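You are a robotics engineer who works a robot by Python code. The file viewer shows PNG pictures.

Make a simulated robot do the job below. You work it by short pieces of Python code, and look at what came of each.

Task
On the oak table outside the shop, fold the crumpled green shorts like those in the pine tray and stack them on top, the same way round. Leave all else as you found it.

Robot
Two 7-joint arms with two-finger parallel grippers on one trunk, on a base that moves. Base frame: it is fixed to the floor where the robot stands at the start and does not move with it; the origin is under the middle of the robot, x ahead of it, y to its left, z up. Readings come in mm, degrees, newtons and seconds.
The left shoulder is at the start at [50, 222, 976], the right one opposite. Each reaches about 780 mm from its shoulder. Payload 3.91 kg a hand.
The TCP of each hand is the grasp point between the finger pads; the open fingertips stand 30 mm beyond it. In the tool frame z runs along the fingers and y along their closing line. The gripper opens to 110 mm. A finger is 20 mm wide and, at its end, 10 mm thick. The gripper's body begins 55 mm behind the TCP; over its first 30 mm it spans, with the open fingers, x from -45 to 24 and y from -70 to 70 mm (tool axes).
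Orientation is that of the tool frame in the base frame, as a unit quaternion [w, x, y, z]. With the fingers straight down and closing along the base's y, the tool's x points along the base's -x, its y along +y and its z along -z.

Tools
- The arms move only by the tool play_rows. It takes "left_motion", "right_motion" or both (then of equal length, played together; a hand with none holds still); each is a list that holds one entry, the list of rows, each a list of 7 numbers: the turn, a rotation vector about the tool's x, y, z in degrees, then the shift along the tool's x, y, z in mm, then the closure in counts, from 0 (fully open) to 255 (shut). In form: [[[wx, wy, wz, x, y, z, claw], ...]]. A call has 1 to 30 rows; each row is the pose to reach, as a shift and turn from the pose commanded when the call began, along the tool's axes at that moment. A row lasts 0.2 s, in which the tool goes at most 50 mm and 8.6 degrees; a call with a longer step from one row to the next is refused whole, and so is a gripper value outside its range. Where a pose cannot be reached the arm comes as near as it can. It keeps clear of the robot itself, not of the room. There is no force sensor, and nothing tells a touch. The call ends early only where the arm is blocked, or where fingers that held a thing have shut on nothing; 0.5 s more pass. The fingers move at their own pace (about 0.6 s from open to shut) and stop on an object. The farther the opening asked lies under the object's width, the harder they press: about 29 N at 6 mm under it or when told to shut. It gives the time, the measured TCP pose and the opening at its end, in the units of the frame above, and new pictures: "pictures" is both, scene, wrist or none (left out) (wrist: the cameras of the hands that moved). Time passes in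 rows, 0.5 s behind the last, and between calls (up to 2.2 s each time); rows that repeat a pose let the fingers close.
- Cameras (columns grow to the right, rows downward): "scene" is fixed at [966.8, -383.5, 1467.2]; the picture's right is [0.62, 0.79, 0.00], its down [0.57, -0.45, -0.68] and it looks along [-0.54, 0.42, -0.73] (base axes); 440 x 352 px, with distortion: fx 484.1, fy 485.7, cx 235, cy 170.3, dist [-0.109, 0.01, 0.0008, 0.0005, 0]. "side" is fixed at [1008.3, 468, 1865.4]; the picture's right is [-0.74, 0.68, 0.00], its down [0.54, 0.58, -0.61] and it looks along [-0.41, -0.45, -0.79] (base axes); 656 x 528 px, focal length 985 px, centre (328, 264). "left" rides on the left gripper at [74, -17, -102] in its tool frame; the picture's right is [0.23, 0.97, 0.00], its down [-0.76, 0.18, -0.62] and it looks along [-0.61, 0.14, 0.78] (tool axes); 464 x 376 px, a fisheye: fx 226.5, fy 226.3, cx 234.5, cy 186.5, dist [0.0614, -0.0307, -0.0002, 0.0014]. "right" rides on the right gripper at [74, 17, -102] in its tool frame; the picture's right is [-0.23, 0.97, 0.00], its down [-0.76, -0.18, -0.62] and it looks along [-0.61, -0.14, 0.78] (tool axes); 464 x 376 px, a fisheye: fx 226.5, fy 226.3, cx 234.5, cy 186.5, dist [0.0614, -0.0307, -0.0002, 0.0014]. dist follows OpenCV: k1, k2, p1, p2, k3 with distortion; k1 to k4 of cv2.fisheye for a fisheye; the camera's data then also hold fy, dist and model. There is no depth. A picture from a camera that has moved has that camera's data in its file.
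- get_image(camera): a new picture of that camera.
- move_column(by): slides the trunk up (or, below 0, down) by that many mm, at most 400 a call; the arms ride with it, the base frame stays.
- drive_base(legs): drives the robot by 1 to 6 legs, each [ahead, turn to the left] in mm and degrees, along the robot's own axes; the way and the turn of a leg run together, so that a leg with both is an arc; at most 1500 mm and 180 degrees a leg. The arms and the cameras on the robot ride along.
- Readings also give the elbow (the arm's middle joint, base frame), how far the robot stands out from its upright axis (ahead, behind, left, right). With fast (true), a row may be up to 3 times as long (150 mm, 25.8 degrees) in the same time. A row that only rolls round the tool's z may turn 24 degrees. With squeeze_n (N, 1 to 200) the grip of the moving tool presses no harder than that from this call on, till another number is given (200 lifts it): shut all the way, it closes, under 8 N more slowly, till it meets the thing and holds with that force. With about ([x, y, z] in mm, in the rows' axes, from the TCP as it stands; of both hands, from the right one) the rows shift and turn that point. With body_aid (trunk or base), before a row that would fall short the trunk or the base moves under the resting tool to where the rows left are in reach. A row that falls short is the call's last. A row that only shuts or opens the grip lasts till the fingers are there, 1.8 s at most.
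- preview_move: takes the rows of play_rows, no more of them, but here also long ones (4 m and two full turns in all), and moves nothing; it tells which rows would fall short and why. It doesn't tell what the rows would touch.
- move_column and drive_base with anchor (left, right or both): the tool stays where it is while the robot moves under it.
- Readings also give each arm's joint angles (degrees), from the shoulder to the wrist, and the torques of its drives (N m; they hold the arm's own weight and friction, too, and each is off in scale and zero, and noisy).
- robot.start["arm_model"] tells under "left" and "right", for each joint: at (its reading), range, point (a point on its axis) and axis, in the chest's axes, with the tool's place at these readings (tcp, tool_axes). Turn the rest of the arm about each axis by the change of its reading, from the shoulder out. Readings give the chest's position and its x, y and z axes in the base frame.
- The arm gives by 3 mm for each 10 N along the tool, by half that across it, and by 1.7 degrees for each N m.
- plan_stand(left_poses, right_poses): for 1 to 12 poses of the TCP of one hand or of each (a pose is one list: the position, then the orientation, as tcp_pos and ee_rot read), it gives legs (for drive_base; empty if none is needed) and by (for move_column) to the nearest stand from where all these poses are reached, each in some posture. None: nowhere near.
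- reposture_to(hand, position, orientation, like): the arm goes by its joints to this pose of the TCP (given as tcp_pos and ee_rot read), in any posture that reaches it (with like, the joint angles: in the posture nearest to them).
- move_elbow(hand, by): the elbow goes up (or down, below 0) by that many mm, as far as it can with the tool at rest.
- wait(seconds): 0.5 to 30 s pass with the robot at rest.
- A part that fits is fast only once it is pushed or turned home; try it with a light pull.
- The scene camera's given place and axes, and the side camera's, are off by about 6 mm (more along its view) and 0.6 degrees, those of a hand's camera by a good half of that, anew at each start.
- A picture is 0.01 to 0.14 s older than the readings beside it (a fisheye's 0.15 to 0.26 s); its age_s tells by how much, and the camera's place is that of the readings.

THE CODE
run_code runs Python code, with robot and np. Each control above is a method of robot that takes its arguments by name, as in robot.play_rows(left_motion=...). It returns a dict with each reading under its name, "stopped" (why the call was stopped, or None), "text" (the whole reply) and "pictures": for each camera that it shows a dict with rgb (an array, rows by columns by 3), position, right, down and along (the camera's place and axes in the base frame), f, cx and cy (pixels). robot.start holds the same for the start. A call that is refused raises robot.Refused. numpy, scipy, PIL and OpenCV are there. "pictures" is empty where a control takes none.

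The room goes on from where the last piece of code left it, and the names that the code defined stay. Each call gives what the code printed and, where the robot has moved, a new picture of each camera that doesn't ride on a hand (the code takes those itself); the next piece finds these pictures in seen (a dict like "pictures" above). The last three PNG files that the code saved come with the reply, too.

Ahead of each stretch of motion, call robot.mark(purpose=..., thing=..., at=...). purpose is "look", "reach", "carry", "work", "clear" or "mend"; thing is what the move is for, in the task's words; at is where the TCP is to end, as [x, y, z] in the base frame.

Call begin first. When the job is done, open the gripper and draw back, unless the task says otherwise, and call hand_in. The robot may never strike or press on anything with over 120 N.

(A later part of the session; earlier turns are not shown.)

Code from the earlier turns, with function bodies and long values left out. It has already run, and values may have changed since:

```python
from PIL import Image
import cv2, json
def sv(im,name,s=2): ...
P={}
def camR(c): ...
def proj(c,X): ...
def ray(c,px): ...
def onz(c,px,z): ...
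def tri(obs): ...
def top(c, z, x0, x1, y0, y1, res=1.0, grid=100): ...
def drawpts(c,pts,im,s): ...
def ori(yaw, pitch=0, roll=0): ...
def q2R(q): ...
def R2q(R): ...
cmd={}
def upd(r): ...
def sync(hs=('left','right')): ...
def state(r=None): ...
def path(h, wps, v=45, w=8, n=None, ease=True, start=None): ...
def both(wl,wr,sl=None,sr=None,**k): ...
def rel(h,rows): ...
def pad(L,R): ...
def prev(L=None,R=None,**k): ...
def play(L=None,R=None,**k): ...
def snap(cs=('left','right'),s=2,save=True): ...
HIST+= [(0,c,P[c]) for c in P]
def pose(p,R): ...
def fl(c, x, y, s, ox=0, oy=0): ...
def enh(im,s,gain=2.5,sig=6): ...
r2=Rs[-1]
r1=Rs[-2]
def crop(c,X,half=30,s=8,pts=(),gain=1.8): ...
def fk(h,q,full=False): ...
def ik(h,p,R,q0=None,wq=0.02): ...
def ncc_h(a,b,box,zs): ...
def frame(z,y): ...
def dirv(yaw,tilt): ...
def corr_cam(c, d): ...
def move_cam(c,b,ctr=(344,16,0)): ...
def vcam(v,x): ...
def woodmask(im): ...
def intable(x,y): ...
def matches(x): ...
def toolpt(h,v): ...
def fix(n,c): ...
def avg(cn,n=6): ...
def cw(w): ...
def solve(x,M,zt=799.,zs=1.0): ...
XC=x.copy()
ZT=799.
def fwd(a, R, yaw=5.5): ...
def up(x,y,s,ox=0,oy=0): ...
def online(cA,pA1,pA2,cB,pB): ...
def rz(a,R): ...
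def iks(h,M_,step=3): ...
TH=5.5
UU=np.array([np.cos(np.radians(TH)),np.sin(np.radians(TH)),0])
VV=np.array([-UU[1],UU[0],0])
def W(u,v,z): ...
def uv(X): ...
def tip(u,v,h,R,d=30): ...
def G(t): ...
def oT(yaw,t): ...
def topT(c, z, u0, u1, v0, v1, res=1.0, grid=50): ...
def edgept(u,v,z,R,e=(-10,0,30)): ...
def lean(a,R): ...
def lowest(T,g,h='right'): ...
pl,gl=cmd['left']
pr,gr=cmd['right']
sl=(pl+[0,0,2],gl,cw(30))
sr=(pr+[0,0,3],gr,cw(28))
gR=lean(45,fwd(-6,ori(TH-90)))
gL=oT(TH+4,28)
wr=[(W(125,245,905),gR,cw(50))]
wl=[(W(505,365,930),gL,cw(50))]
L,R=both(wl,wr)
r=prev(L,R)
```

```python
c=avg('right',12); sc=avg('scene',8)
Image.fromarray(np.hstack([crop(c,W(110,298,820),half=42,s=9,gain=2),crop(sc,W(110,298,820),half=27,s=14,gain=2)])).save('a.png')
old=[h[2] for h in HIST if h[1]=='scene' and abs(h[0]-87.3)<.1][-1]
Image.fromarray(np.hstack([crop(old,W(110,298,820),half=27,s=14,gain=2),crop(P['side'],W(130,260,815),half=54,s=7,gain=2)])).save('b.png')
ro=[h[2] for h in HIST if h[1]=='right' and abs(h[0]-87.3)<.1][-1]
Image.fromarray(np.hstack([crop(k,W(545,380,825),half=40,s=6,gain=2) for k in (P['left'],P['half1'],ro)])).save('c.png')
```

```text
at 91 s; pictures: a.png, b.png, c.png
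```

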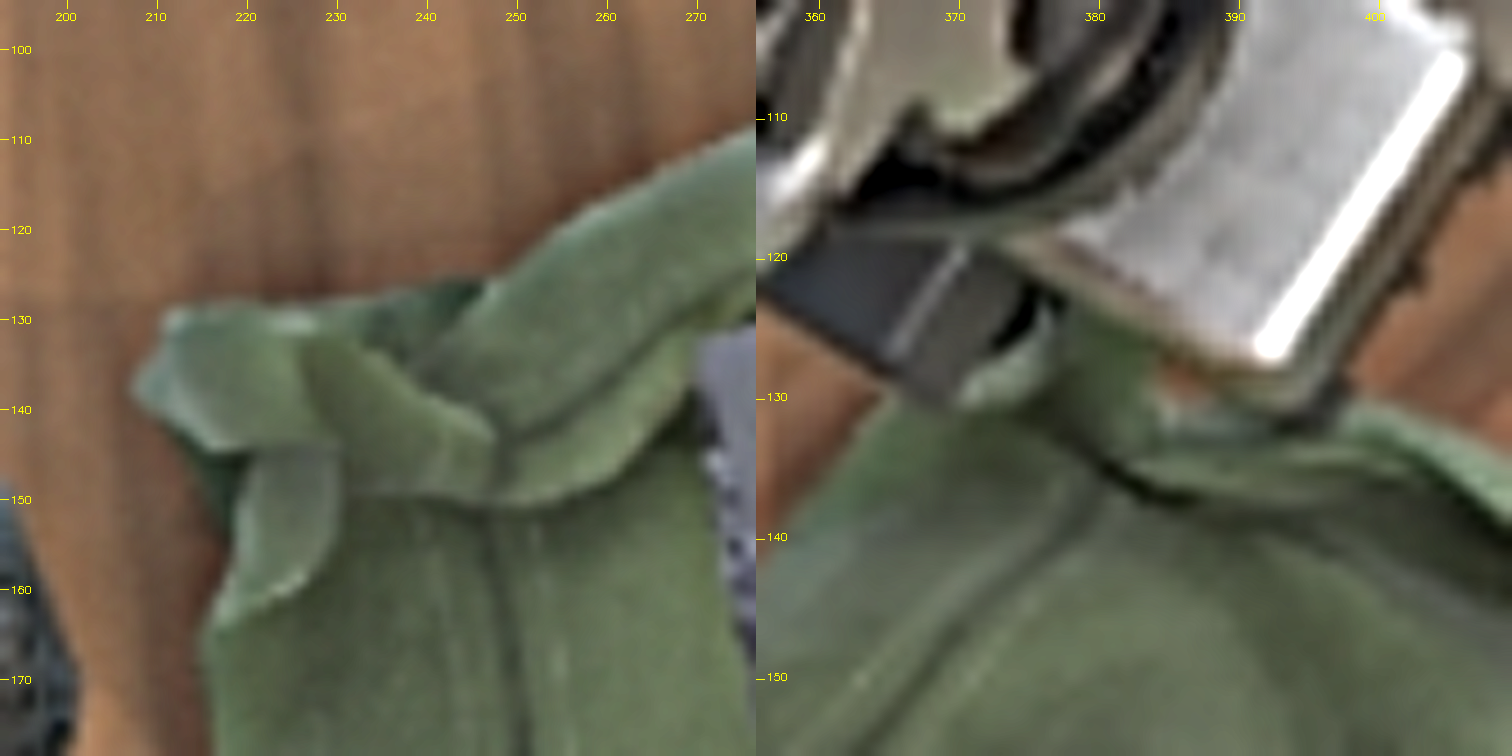

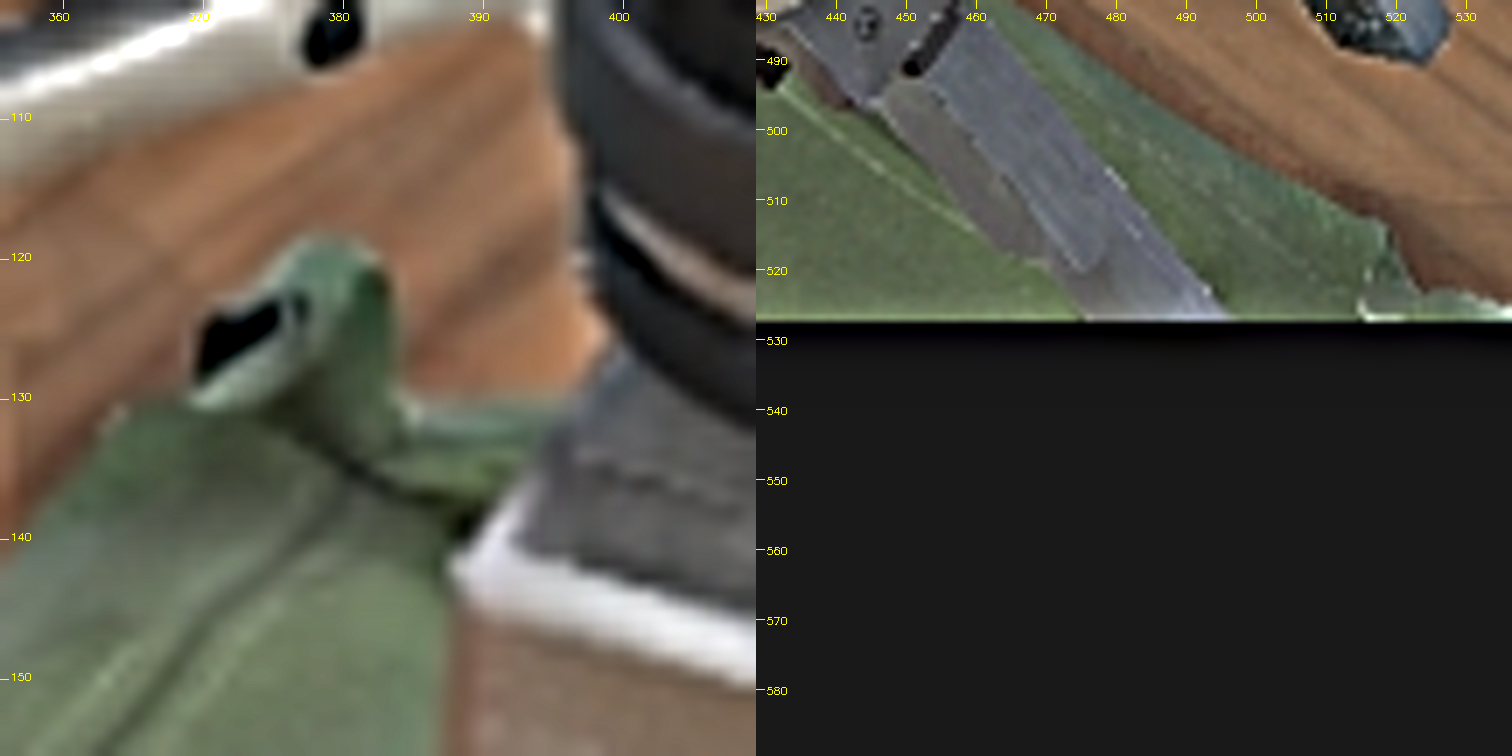

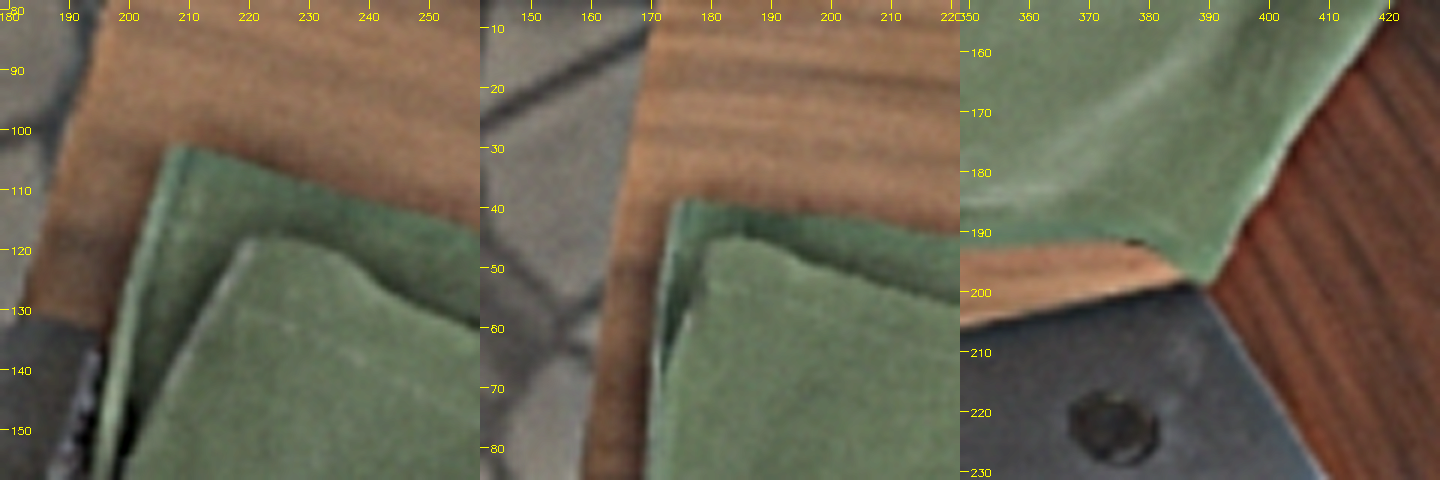

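```python
X,e=tri([(P['left'],(220,118)),(P['half1'],(180,45)),(ro,(390,198.5))]); print('hem',uv(X).round(),e)
X,e=tri([(P['left'],(207,102.5)),(P['half1'],(174,38.5))]); print('lower hem',uv(X).round(),e)
for a,b in [((225,130),(379,118.5)),((214,132),(376,120)),((248,145),(384,134)),((247,152),(380,136)),((228,158),(370,130)),((229,144),(377,124))]:
    X,e=tri([(c,a),(old,b)]); print(a,uv(X).round(),e)
# rolled edge
h1=P['half1']
for z in (810,820,830):
    print(z,[uv(onz(c,p_,z)).round()[:2] for p_ in [(280,128),(330,117),(380,102)]],[uv(onz(h1,p_,z)).round()[:2] for p_ in [(201,225),(196,205),(190,182)]])
```

```text
hem [546. 379. 838.] [np.float64(1.5), np.float64(1.5), np.float64(1.6)]
lower hem [558. 397. 821.] [np.float64(0.3), np.float64(0.2)]
(225, 130) [100. 298. 840.] [np.float64(6.1), np.float64(2.7)]
(214, 132) [ 88. 304. 826.] [np.float64(2.5), np.float64(1.2)]
(248, 145) [120. 288. 819.] [np.float64(1.6), np.float64(0.8)]
(247, 152) [116. 282. 815.] [np.float64(2.7), np.float64(1.3)]
(228, 158) [ 96. 278. 819.] [np.float64(4.8), np.float64(2.3)]
(229, 144) [103. 286. 835.] [np.float64(4.4), np.float64(2.0)]
810 [array([153., 305.]), array([205., 310.]), array([262., 322.])] [array([206., 305.]), array([253., 321.]), array([302., 338.])]
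820 [array([153., 301.]), array([202., 306.]), array([257., 318.])] [array([213., 305.]), array([259., 320.]), array([307., 337.])]
830 [array([153., 297.]), array([200., 302.]), array([252., 313.])] [array([219., 305.]), array([265., 320.]), array([311., 336.])]
at 91 s; pictures: none, as the robot has not moved
```

```python
def tp(u,v,z,R): return W(u,v,z)-R.apply([0,0,30])
g0=oT(TH,-4); g1=oT(TH,-12); g2=oT(TH,-22)
L1=path('left',[(tp(330,315,885,g0),g0,255),(tp(277,303,835,g0),g0,255),(tp(275,303,814,g0),g0,255)],v=42)
L2=path('left',[(tp(262,358,814,g0),g0),(tp(180,338,814,g1),g1),(tp(98,317,815,g2),g2)],v=20,start=L1[-1])
L3=path('left',[(tp(92,330,845,g2),g2),(tp(230,345,960,g0),oT(TH,0),cw(50))],v=40,start=L2[-1])
gR=oT(TH+3,20)
R=path('right',[(W(200,130,960),lean(15,ori(TH-135))),(W(345,95,960),gR,cw(60))])
L=L1+L2+L3; print(len(L1),len(L2),len(L3),len(R))
r=prev(L,R); iks('left',L,4); iks('right',R,4)
```

```text
8 12 7 14
preview 27 rows: every row is in reach
left [934. 403. 930.] [ 111.   68. -113.   86.   84.  -66. -145.] 0.0
left [790. 346. 916.] [ 115.   74. -114.  105.   99.  -91. -139.] 0.0
left [733. 342. 844.] [ 109.   83. -120.  118.   90.  -82. -134.] 0.0
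left [691. 375. 844.] [ 110.   93. -119.  121.   89.  -88. -140.] 0.0
left [611. 344. 843.] [ 108.   99. -119.  134.   92.  -95. -132.] 0.0
left [560. 333. 859.] [ 108.  105. -117.  141.   97. -102. -129.] 0.0
left [619. 362. 961.] [ 116.  103.  -95.  135.  106. -113. -132.] 0.0
left [685. 366. 990.] [ 117.   94.  -94.  125.  103. -110. -134.] 0.0
right [591. 245. 911.] [  97.  -13. -100.   99.  -88.   35.   12.] 0.0
right [633. 174. 951.] [109.  -6. -96. 102. -75.  52.  32.] 0.0
right [700. 141. 960.] [ 115.   -8. -100.   91.  -68.   63.   47.] 0.0
right [806. 128. 960.] [ 118.  -15. -110.   73.  -73.   65.   65.] 0.0
right [821. 128. 960.] [ 117.  -17. -111.   69.  -73.   66.   67.] 0.0
at 91 s; pictures: scene, side
```

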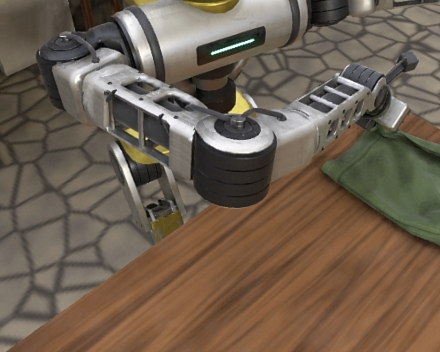

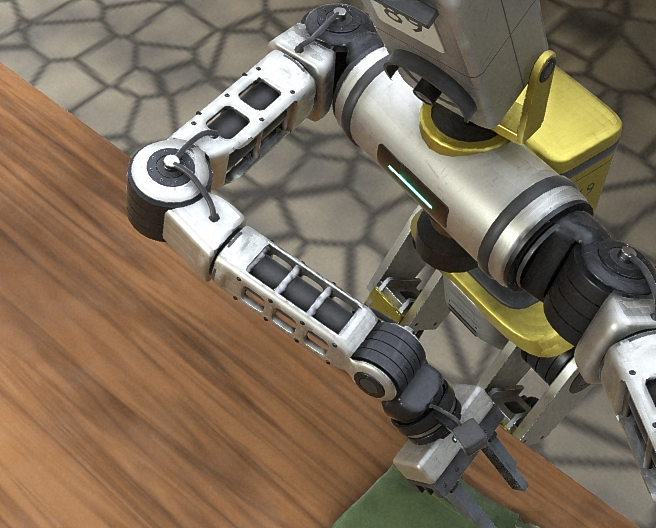

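```python
robot.mark(purpose='mend',thing='rolled side edge of the green shorts',at=tp(262,358,814,g0).round().tolist())
R=path('right',[(W(190,100,950),lean(18,ori(TH-128))),(W(340,80,960),gR,cw(60))])
L2a=path('left',[(tp(262,358,814,g0),g0)],v=16,start=L1[-1])
play(L1+L2a,R)
for c in ('left','right','scene'): avg(c,3)
sv(P['left']['rgb'][:260],'a.png',2.5); sv(P['right']['rgb'][:260],'b.png',2.5)
Image.fromarray(topT(P['scene'],ZT+14,40,420,60,420,res=.5,grid=20)).save('c.png')
```

```text
["left joints allow a turn about the tool's z of: [30.0, -310.0]", "right joints allow a turn about the tool's z of: [110.0, -240.0]"]
t 94.1 stopped None base [352.9, 13.0, -6.8] chest [354.6, 15.2, 1078.1]
  left [716.6 381.8 844.1] err [1.  0.1 0.2] 0.4 w 0.0 q [106.8, 91.0, -115.6, 117.4, 88.1, -85.2, -141.1] elb [480.0, 524.0, 1073.0]
  right [817.4 112.7 958. ] err [-0.4  0.5 -2. ] 0.3 w 59.7 q [118.1, -13.6, -111.6, 73.4, -73.2, 65.1, 67.7] elb [641.0, -154.0, 1206.0]
at 94 s; pictures: scene, side, a.png, b.png, c.png
```

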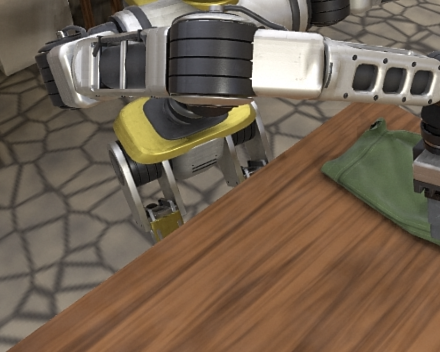

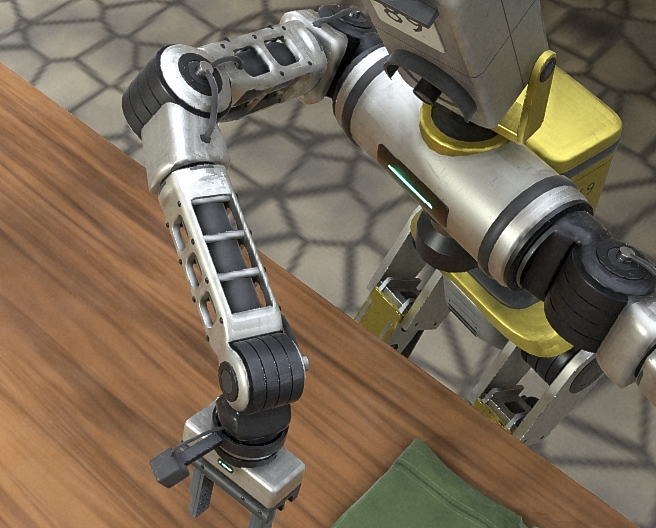

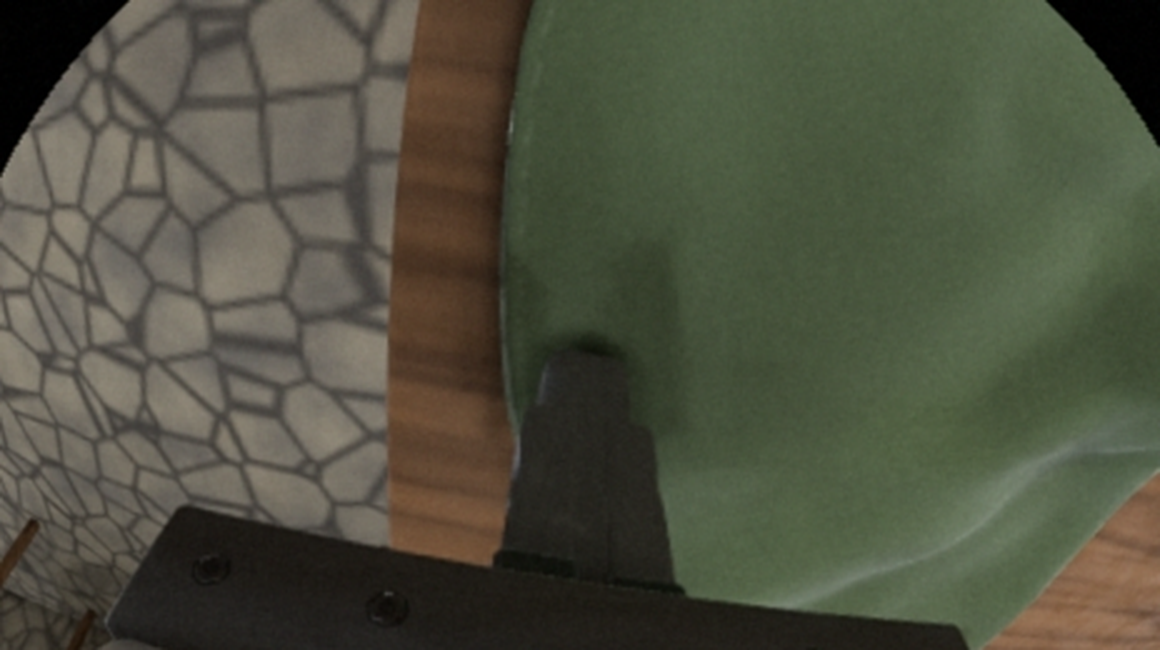

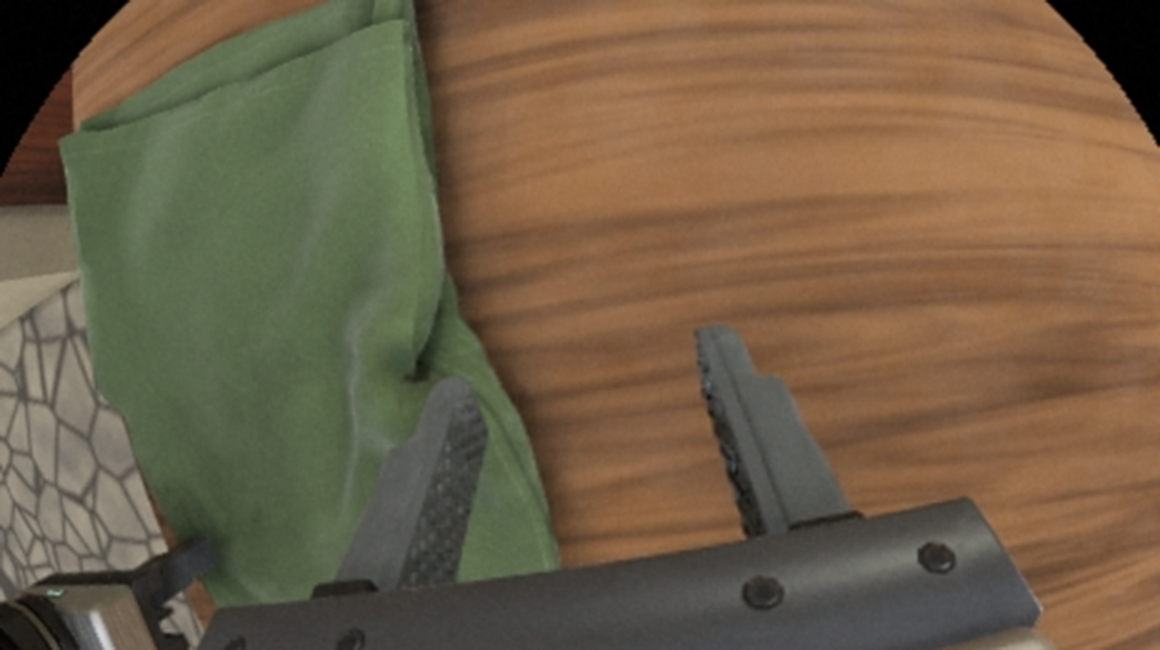

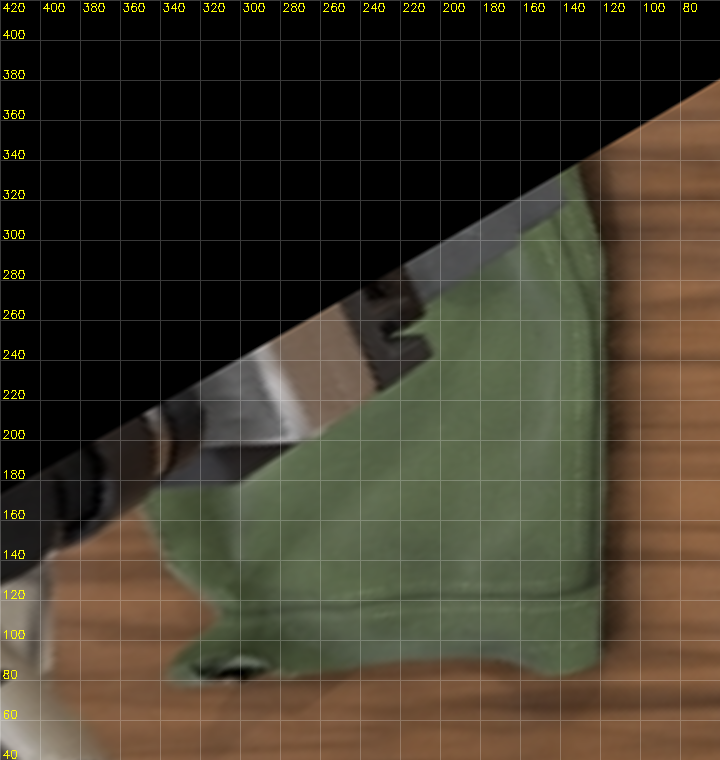

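```python
g2=oT(TH,-26)
L2=path('left',[(tp(185,340,815,g1),g1),(tp(135,280,826,g2),g2),(tp(104,262,820,g2),g2),(tp(101,300,818,g2),g2),(tp(100,338,817,g2),g2)],v=24)
L3=path('left',[(tp(112,348,860,g2),g2),(tp(300,350,960,g0),oT(TH,0),cw(60))],v=42,start=L2[-1])
L=L2+L3; r=prev(L=L); iks('left',L,3)
if 'every row is in reach' in r['text']:
    robot.mark(purpose='mend',thing='curled waist corner of the green shorts',at=tp(100,338,817,g2).round().tolist())
    play(L=L)
    for c in ('left','right','scene'): avg(c,4)
    sv(P['left']['rgb'][:260],'a.png',2.5)
    Image.fromarray(np.hstack([topT(P[c],ZT+14,40,600,80,440,res=.7) for c in ('left','right','scene')])).save('b.png')
    Image.fromarray(np.hstack([crop(P['left'],W(110,305,815),half=35,s=10,gain=2),crop(P['scene'],W(110,305,815),half=35,s=10,gain=2)])).save('c.png')
```

```text
preview 20 rows: every row is in reach
left [702. 380. 844.] [ 107.   93. -115.  120.   88.  -87. -141.] 0.0
left [640. 352. 845.] [ 106.   96. -116.  129.   92.  -93. -134.] 0.0
left [604. 289. 853.] [ 104.   85. -117.  133.  104.  -93. -121.] 0.0
left [572. 312. 845.] [ 103.   95. -118.  138.   99.  -95. -125.] 0.0
left [570. 352. 862.] [ 104.  103. -113.  135.  100. -104. -133.] 0.0
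left [621. 369. 940.] [ 112.  100.  -99.  130.  106. -113. -134.] 0.0
left [730. 377. 987.] [ 115.   86.  -96.  113.  101. -108. -139.] 0.0
left [754. 377. 990.] [ 114.   84.  -96.  110.   99. -106. -140.] 0.0
["left joints allow a turn about the tool's z of: [30.0, -310.0]"]
t 99.0 stopped None base [352.9, 13.0, -6.8] chest [354.7, 15.3, 1077.9]
  left [755.1 376.9 990.4] err [ 0.9 -0.4  0.5] 0.3 w 60.1 q [117.6, 83.2, -99.8, 109.4, 99.2, -105.5, -140.3] elb [515.0, 515.0, 1100.0]
  right [817.5 112.7 958.2] err [-0.3  0.5 -1.8] 0.4 w 59.7 q [119.1, -13.9, -112.7, 73.5, -71.8, 64.1, 67.4] elb [639.0, -152.0, 1210.0]
at 99 s; pictures: scene, side, a.png, b.png, c.png
```

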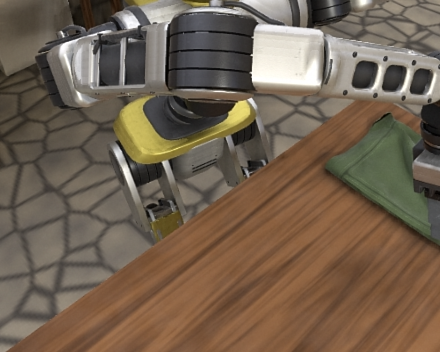

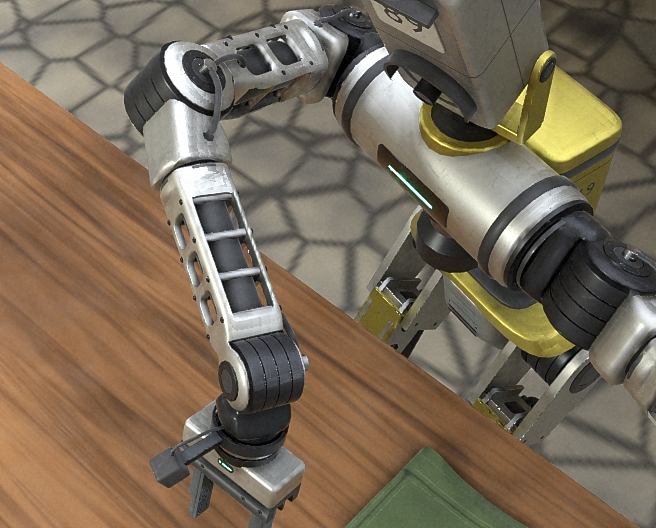

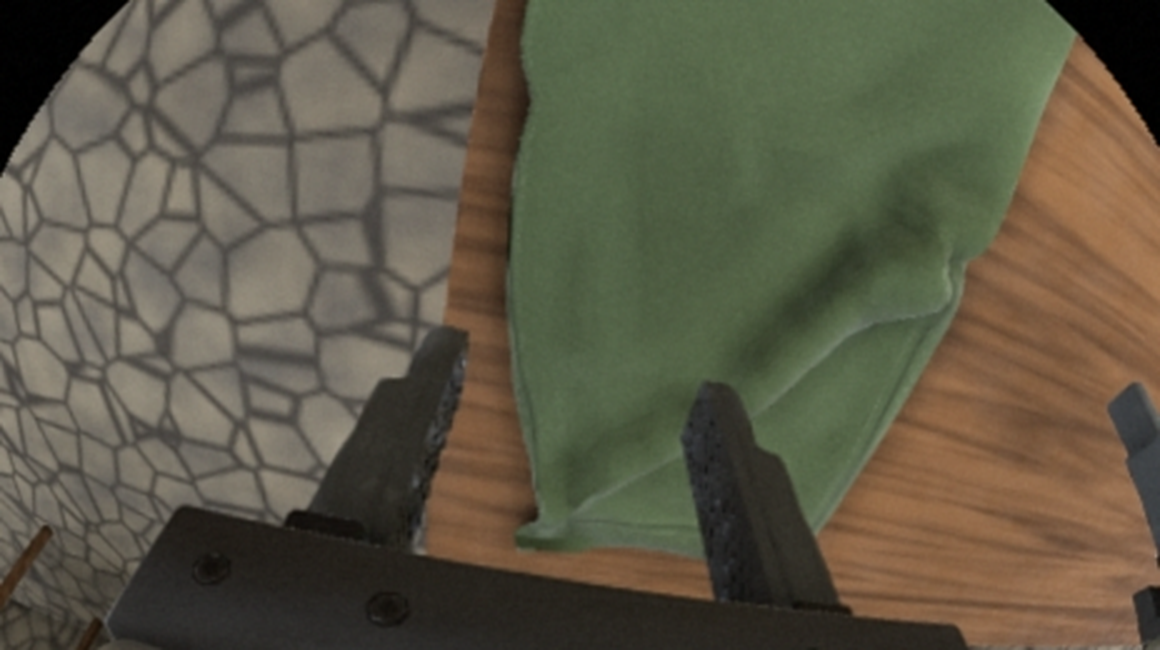

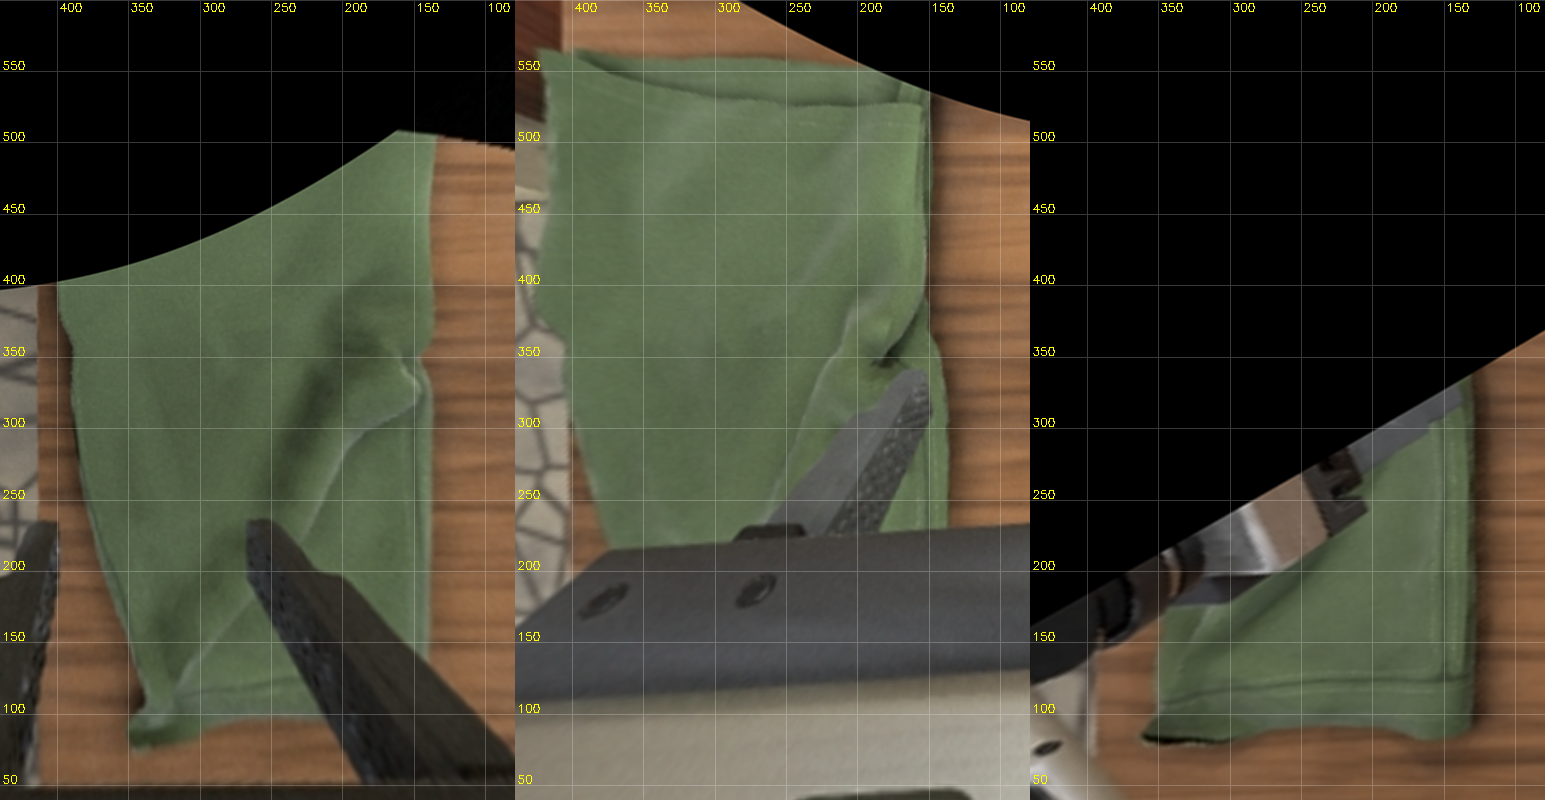

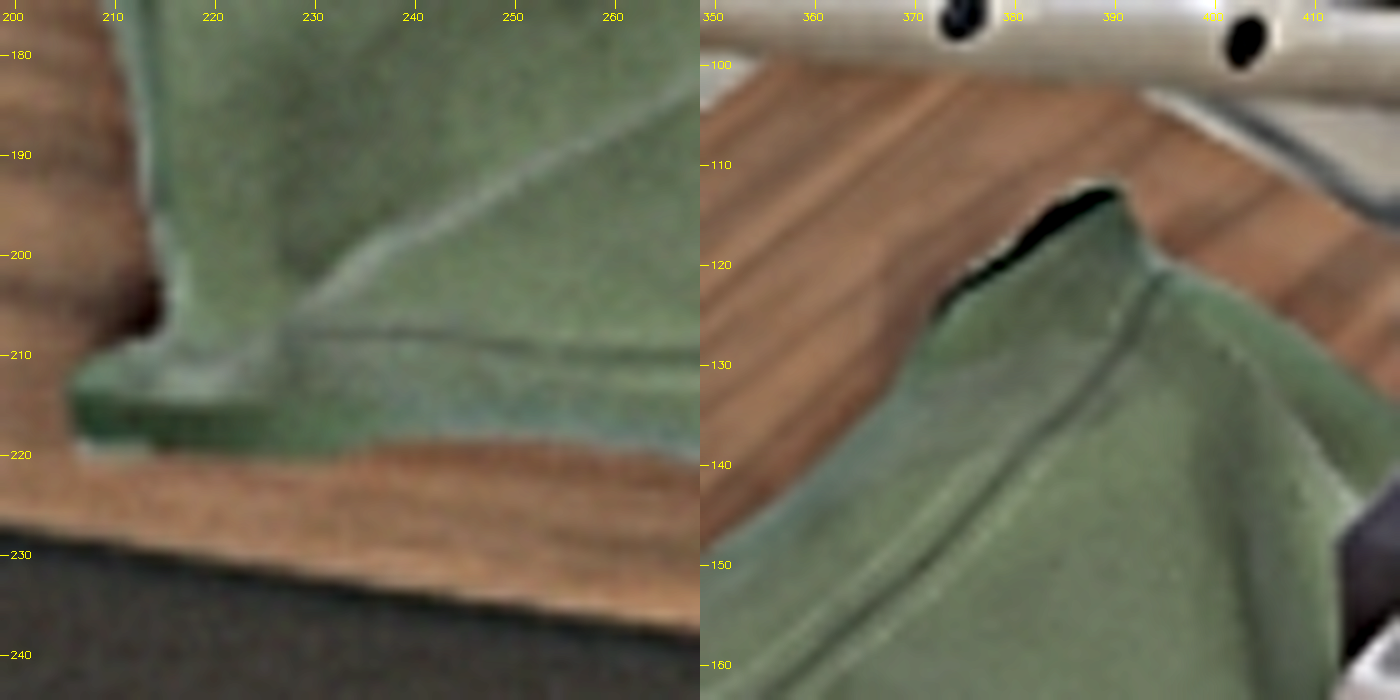

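```python
t1=fix('right',P['tray1']); t0=move_cam(fix('right',P['tray0']),XC[24:27]); f1=fix('right',r1); f2=fix('right',r2)
Xs=W(480,-790,825)
ims=[topT(k,826,300,700,-1030,-560,res=.7) for k in (t1,t0,f1,P['flat2'])]
Image.fromarray(np.vstack([np.hstack(ims[:2]),np.hstack(ims[2:])])).save('a.png')
for lab,obs in [('far left',[(t1,fl(t1,238,388,6,250,240)),(f1,fl(f1,1172,8,3,0,130)),(t0,fl(t0,238,335,8,160,215))]),
 ('far right',[(t1,fl(t1,597,108,6,250,240)),(t0,fl(t0,693,125,8,160,215)),(f1,fl(f1,1345,28,3,0,130))]),
 ('hem left top',[(t1,fl(t1,620,668,6,250,240)),(f1,fl(f1,1268,193,3,0,130)),(t0,fl(t0,470,532,8,160,215))]),
 ('hem left low',[(t1,fl(t1,557,686,6,250,240)),(f1,fl(f1,1243,183,3,0,130)),(t0,fl(t0,405,545,8,160,215))]),
 ('waist left',[(t1,fl(t1,925,553,6,250,240)),(t0,fl(t0,790,482,8,160,215)),(f1,fl(f1,1381,262,3,0,130))]),
 ('waist right',[(t1,fl(t1,1072,268,6,250,240)),(t0,fl(t0,1095,265,8,160,215))])]:
    X,e=tri(obs); print(lab,uv(X).round(),e)
```

```text
far left [ 630. -642.  828.] [np.float64(1.7), np.float64(1.6), np.float64(1.2)]
far right [ 640. -933.  827.] [np.float64(2.9), np.float64(1.4), np.float64(3.4)]
hem left top [ 430. -631.  821.] [np.float64(2.6), np.float64(1.8), np.float64(2.0)]
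hem left low [ 442. -610.  820.] [np.float64(1.8), np.float64(1.4), np.float64(1.6)]
waist left [ 362. -734.  823.] [np.float64(2.0), np.float64(1.3), np.float64(2.1)]
waist right [ 357. -922.  833.] [np.float64(1.6), np.float64(1.2)]
at 99 s; pictures: a.png
```

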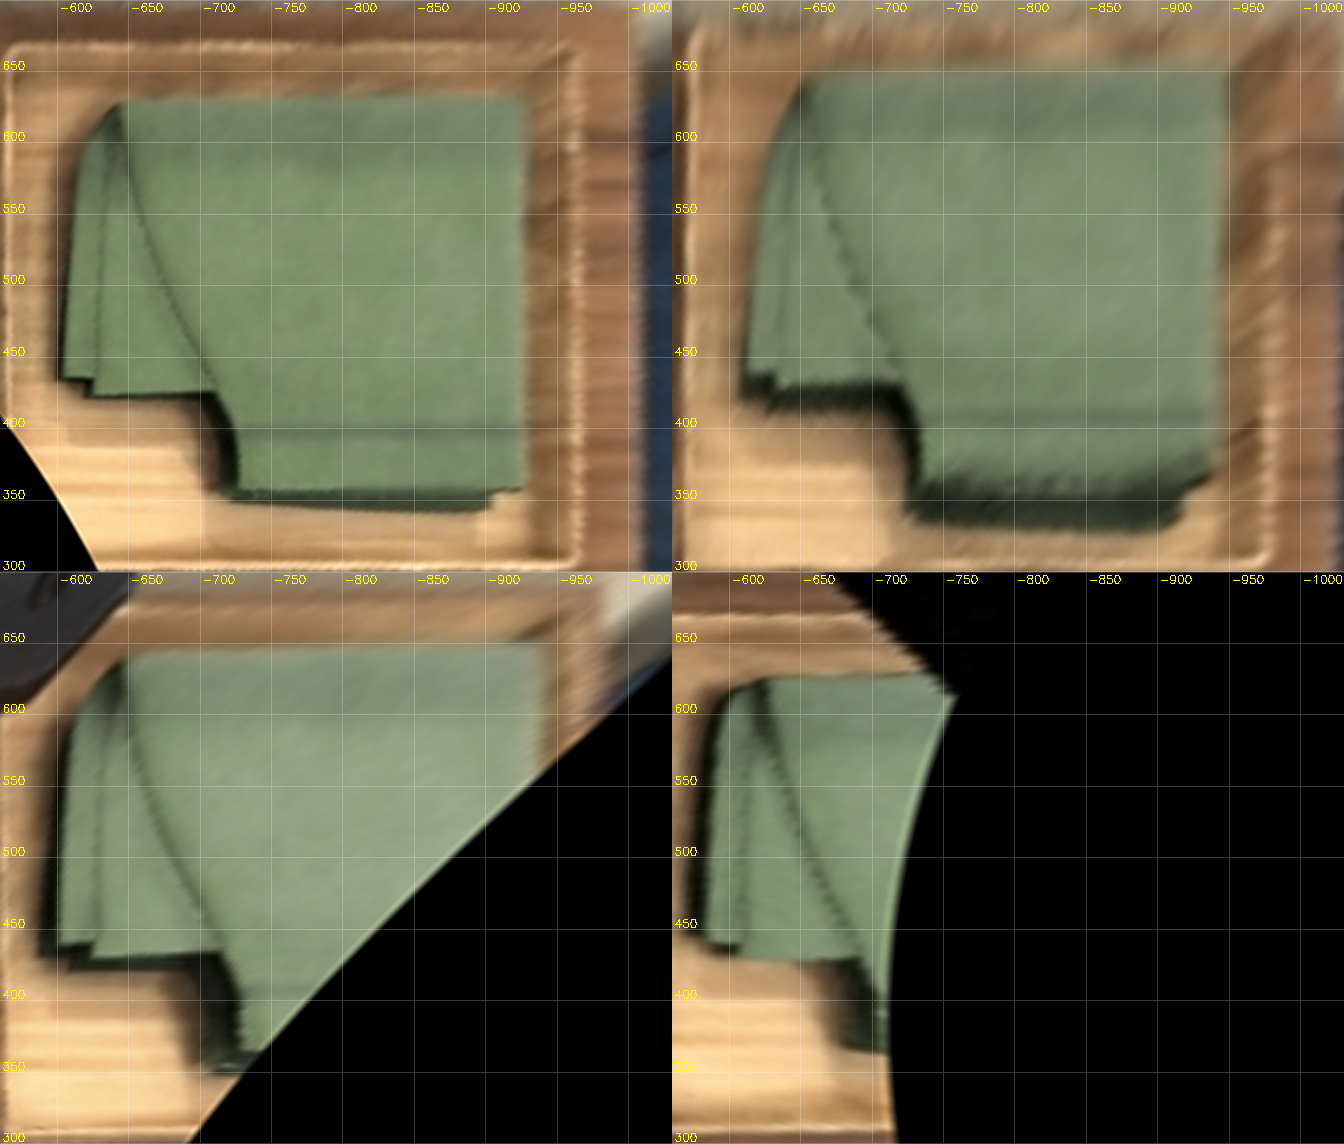

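```python
gLp=lean(-3,ori(TH-90)); gRp=lean(20,ori(TH-270))
TL=edgept(358,352,802.5,gLp,(10,0,30)); TR=edgept(354,166,802.5,gRp,(10,0,30))
wl=[(TL+[-15,0,105],lean(-2,ori(TH-125)),cw(66)),(TL+[0,0,50],gLp,cw(66))]
wr=[(TR+[-5,-30,105],lean(14,fwd(6,ori(TH-235))),cw(66)),(TR+[0,0,55],gRp,cw(66))]
L,R=both(wl,wr)
r=prev(L+[(TL,gLp,cw(66))],R+[(TR,gRp,cw(66))]); iks('left',L,4); iks('right',R+[(TR,gRp,0)],3)
if 'every row is in reach' in r['text']:
    robot.mark(purpose='reach',thing='green shorts at the line of the cross fold',at=TL.round().tolist())
    play(L,R)
    for c in ('left','right'): avg(c,4)
    Image.fromarray(np.hstack([cv2.resize(P[c]['rgb'][:250],None,fx=1.7,fy=1.7,interpolation=cv2.INTER_CUBIC) for c in ('left','right')])).save('a.png')
    Image.fromarray(np.hstack([topT(P['left'],ZT+14,220,500,240,440,res=.35,grid=20),topT(P['right'],ZT+14,220,500,80,280,res=.35,grid=20)])).save('b.png')
```

```text
preview 15 rows: right hand would fall short: row 13, 14, 15 (row 13: joint 2 at its end (1 is at the shoulder); short by 13.0 mm and 7.0 degrees; no clear posture reaches the last pose from here; it does with the base 100.0 mm ahead and 0.0 to the left; it does with the tool turned by [1.0, -14.0, -5.0] degrees about the base axes; with body_aid the robot looks for a place from which the rows are in reach)
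left [757. 377. 988.] [ 117.   83. -100.  109.   99. -105. -137.] 0.0
left [780. 377. 965.] [ 114.   80. -103.  105.   98. -100. -112.] 0.0
left [797. 376. 933.] [ 111.   79. -105.  102.   97.  -93.  -86.] 0.0
left [809. 376. 889.] [ 106.   77. -108.  100.   95.  -85.  -60.] 0.0
left [810. 376. 883.] [ 105.   77. -109.   99.   95.  -84.  -57.] 0.0
right [818. 116. 960.] [ 119.  -15. -112.   72.  -70.   65.   70.] 0.0
right [818. 136. 956.] [ 115.  -18. -111.   62.  -63.   67.   84.] 0.0
right [818. 157. 946.] [ 112.  -20. -111.   56.  -58.   67.  100.] 0.0
right [819. 176. 931.] [ 102.  -21. -102.   49.  -66.   71.  120.] 0.0
right [823. 195. 896.] [ 89. -21. -90.  46. -80.  73. 140.] 10.0
right [824. 198. 834.] [ 81. -21. -90.  45. -86.  68. 142.] 13.7
at 99 s; pictures: scene, side
```

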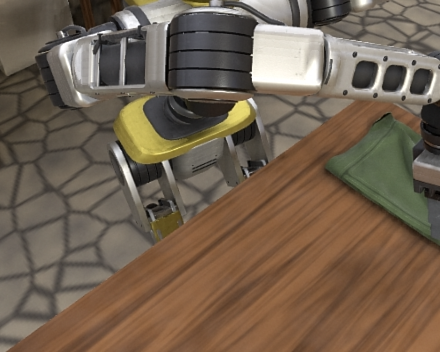

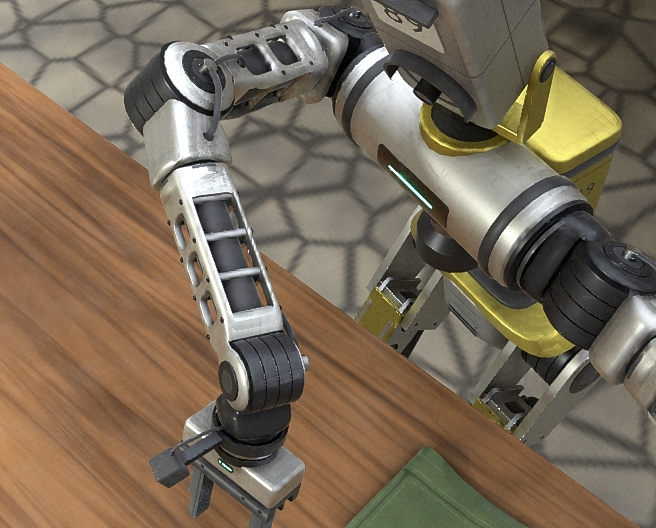

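```python
gLp=lean(-12,ori(TH-90)); gRp=lean(36,ori(TH-270))
TL=edgept(358,354,802.5,gLp,(10,0,30)); TR=edgept(354,167,802.5,gRp,(10,0,30))
wl=[(TL+[-15,0,105],lean(-6,ori(TH-125)),cw(66)),(TL+[0,0,50],gLp,cw(66))]
wr=[(TR+[-5,-30,105],lean(24,fwd(6,ori(TH-235))),cw(66)),(TR+[0,0,55],gRp,cw(66))]
L,R=both(wl,wr)
r=prev(L+[(TL,gLp,cw(66))],R+[(TR,gRp,cw(66))]); iks('right',R+[(TR,gRp,0)],3)
if 'every row is in reach' in r['text']:
    robot.mark(purpose='reach',thing='green shorts at the line of the cross fold',at=TL.round().tolist())
    play(L,R)
    for c in ('left','right'): avg(c,4)
    Image.fromarray(np.hstack([cv2.resize(P[c]['rgb'][:250],None,fx=1.7,fy=1.7,interpolation=cv2.INTER_CUBIC) for c in ('left','right')])).save('a.png')
    Image.fromarray(np.hstack([topT(P['left'],ZT+14,220,500,240,440,res=.35,grid=20),topT(P['right'],ZT+14,220,500,80,280,res=.35,grid=20)])).save('b.png')
```

```text
preview 16 rows: every row is in reach
right [818. 115. 960.] [ 119.  -14. -112.   72.  -70.   65.   69.] 0.0
right [818. 130. 956.] [ 115.  -14. -110.   66.  -63.   65.   82.] 0.0
right [819. 147. 947.] [ 111.  -14. -110.   63.  -58.   61.   96.] 0.0
right [819. 164. 935.] [ 107.  -13. -109.   62.  -53.   55.  112.] 0.0
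right [822. 181. 906.] [ 100.  -14. -110.   55.  -47.   53.  124.] 0.0
right [824. 191. 833.] [  89.  -17. -112.   49.  -46.   47.  126.] 0.0
["left joints allow a turn about the tool's z of: [100.0, -230.0]", "right joints allow a turn about the tool's z of: [60.0, -310.0]"]
t 102.5 stopped None base [352.9, 13.0, -6.8] chest [354.6, 15.3, 1077.9]
  left [810.1 383.1 884.1] err [ 0.3 -0.1  0.2] 0.2 w 65.9 q [99.8, 80.5, -102.7, 95.7, 102.0, -81.7, -63.7] elb [532.0, 510.0, 1085.0]
  right [823.9 191.  885.1] err [-0.4  0.3 -2.5] 0.1 w 65.5 q [95.5, -15.2, -109.5, 52.5, -45.2, 50.5, 129.9] elb [669.0, -149.0, 1098.0]
at 102 s; pictures: scene, side, a.png, b.png
```

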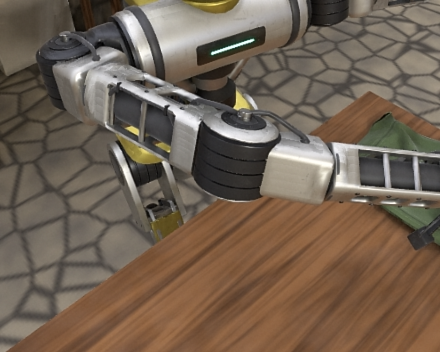

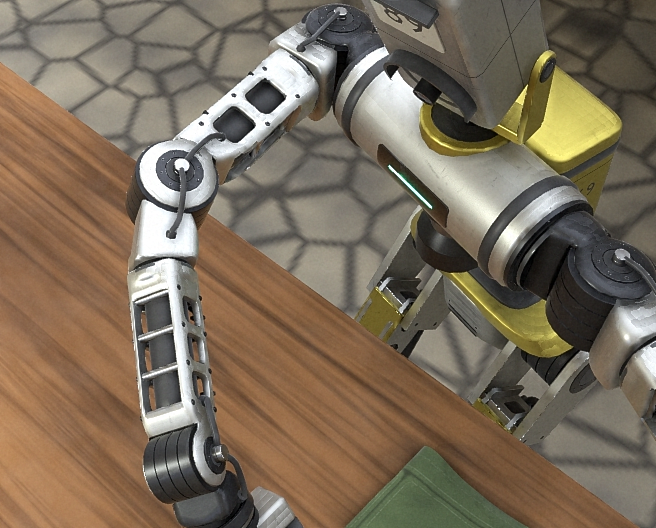

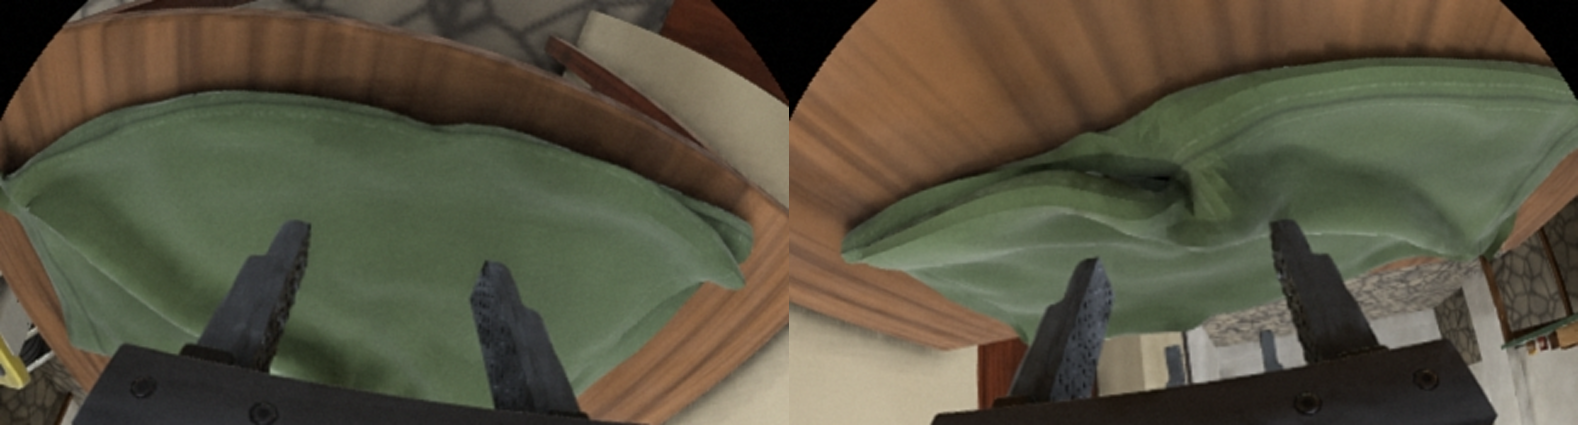

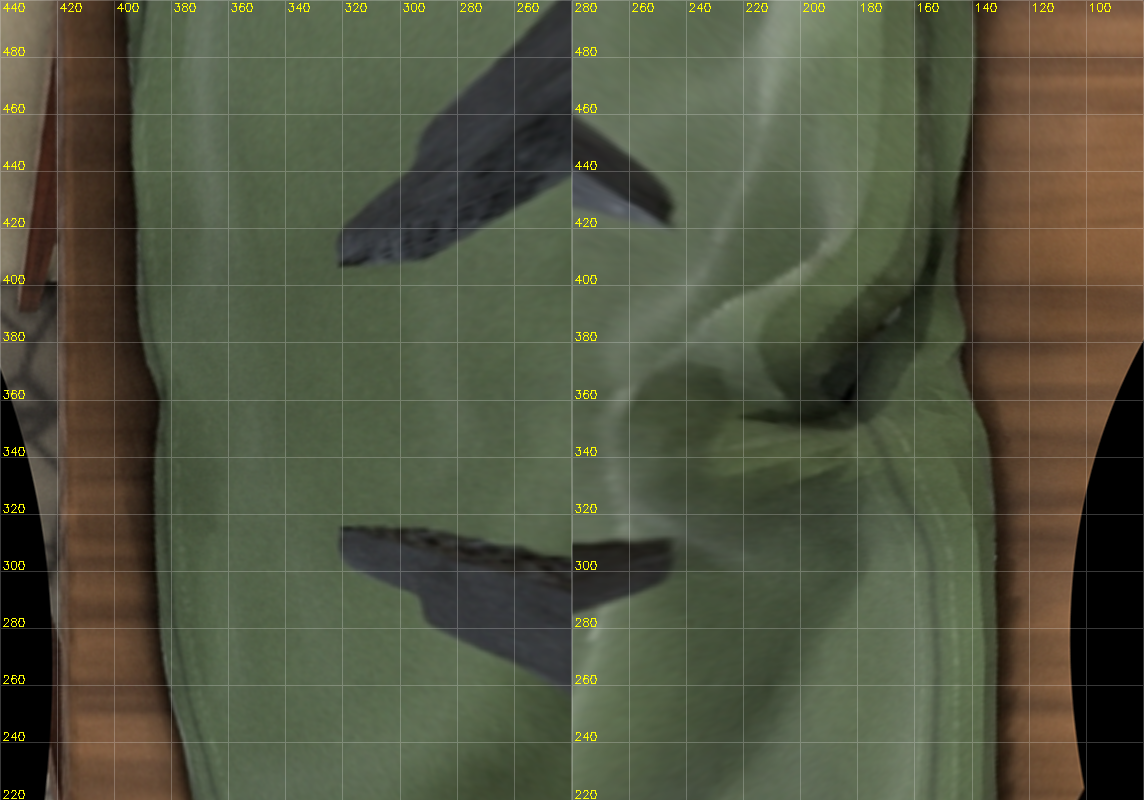

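```python
ra=[h[2] for h in HIST if h[1]=='right' and abs(h[0]-99.0)<.1][-1]; rb=P['right']; la=[h[2] for h in HIST if h[1]=='left' and abs(h[0]-99.0)<.1][-1]
X0=W(352,168,820)
Image.fromarray(np.hstack([crop(ra,X0,half=40,s=9,gain=2),crop(rb,X0,half=60,s=6,gain=2)])).save('a.png')
print(uv(ra['position']),uv(rb['position']))
```

```text
[ 374.80740317   65.52044574 1078.97608894] [336.40648516  38.94120483 924.92297019]
at 102 s; pictures: a.png
```

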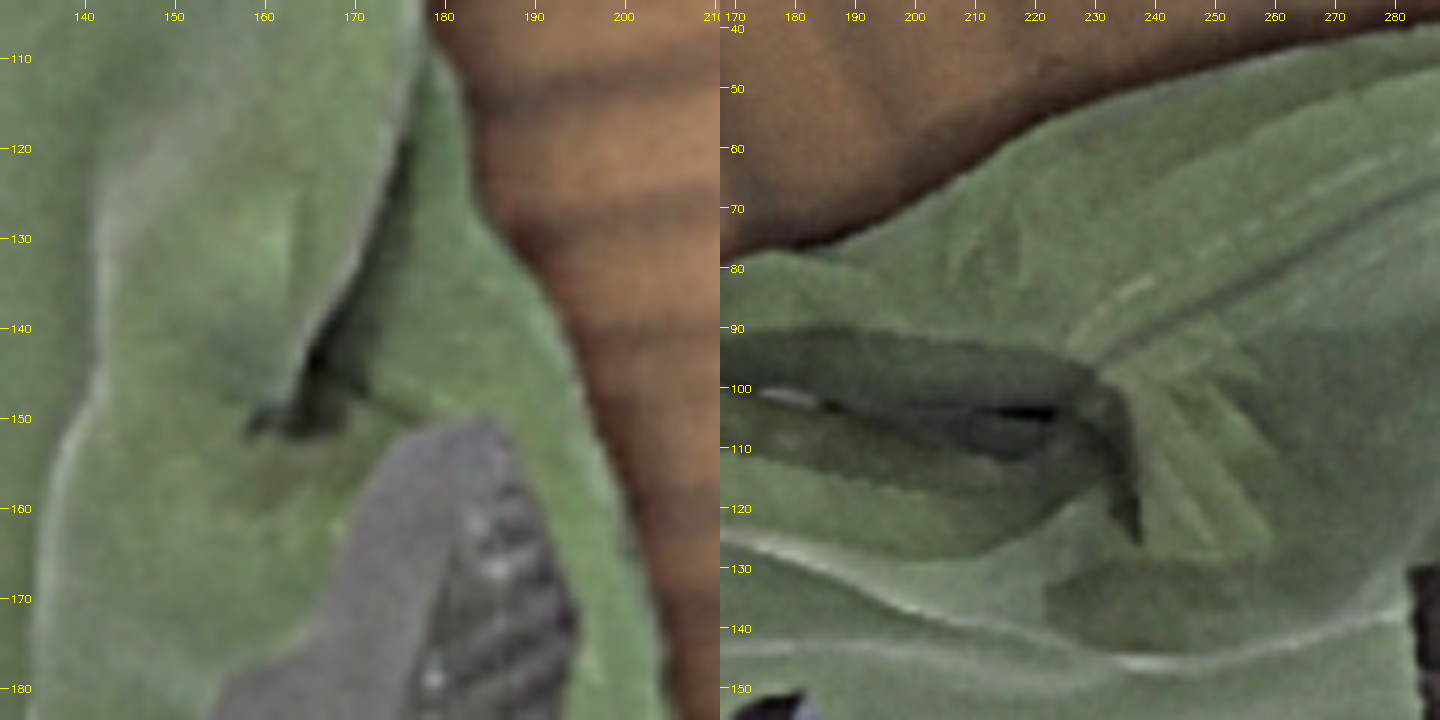

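```python
for lab,a,b in [('junction',(171,147.5),(230,97)),('dip',(158,151),(238,126)),('gap end',(165.5,144),(222,104)),('ridge',(142,146),(218,145)),('fold edge',(191,139),(210,63)),('notch',(184,127),(187,76))]:
    X,e=tri([(ra,a),(rb,b)]); print(lab,uv(X).round(),e)
```

```text
junction [350. 169. 820.] [np.float64(1.3), np.float64(2.2)]
dip [349. 178. 840.] [np.float64(0.4), np.float64(0.6)]
gap end [356. 174. 821.] [np.float64(2.1), np.float64(3.4)]
ridge [363. 191. 847.] [np.float64(4.5), np.float64(6.7)]
fold edge [356. 145. 807.] [np.float64(2.2), np.float64(4.2)]
notch [372. 150. 810.] [np.float64(3.1), np.float64(5.4)]
at 102 s; pictures: none, as the robot has not moved
```

```python
T=edgept(350,164,810,gRp,(10,0,30)); zf=gRp.apply([0,0,1])
R=path('right',[(T-zf*32,gRp,cw(48)),(T,gRp,cw(48))],v=22)+[(T,gRp,cw(w)) for w in (36,24,12,0,0)]
robot.mark(purpose='reach',thing='crotch of the green shorts',at=T.round().tolist())
play(R=R)
c=avg('right',3); sv(c['rgb'][:250],'a.png',2.5)
```

```text
["right joints allow a turn about the tool's z of: [50.0, -300.0]"]
t 106.2 stopped None base [352.9, 13.0, -6.8] chest [354.6, 15.3, 1077.9]
  left [810.  382.9 884.2] err [ 0.2 -0.3  0.3] 0.3 w 65.9 q [99.8, 80.5, -102.6, 95.8, 102.0, -81.7, -63.8] elb [532.0, 510.0, 1085.0]
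  right [820.8 187.7 838.4] err [ 0.2  0.4 -1.7] 0.3 w 4.7 q [90.1, -15.4, -111.8, 51.7, -46.7, 47.2, 127.7] elb [670.0, -148.0, 1071.0]
at 106 s; pictures: scene, side, a.png
```

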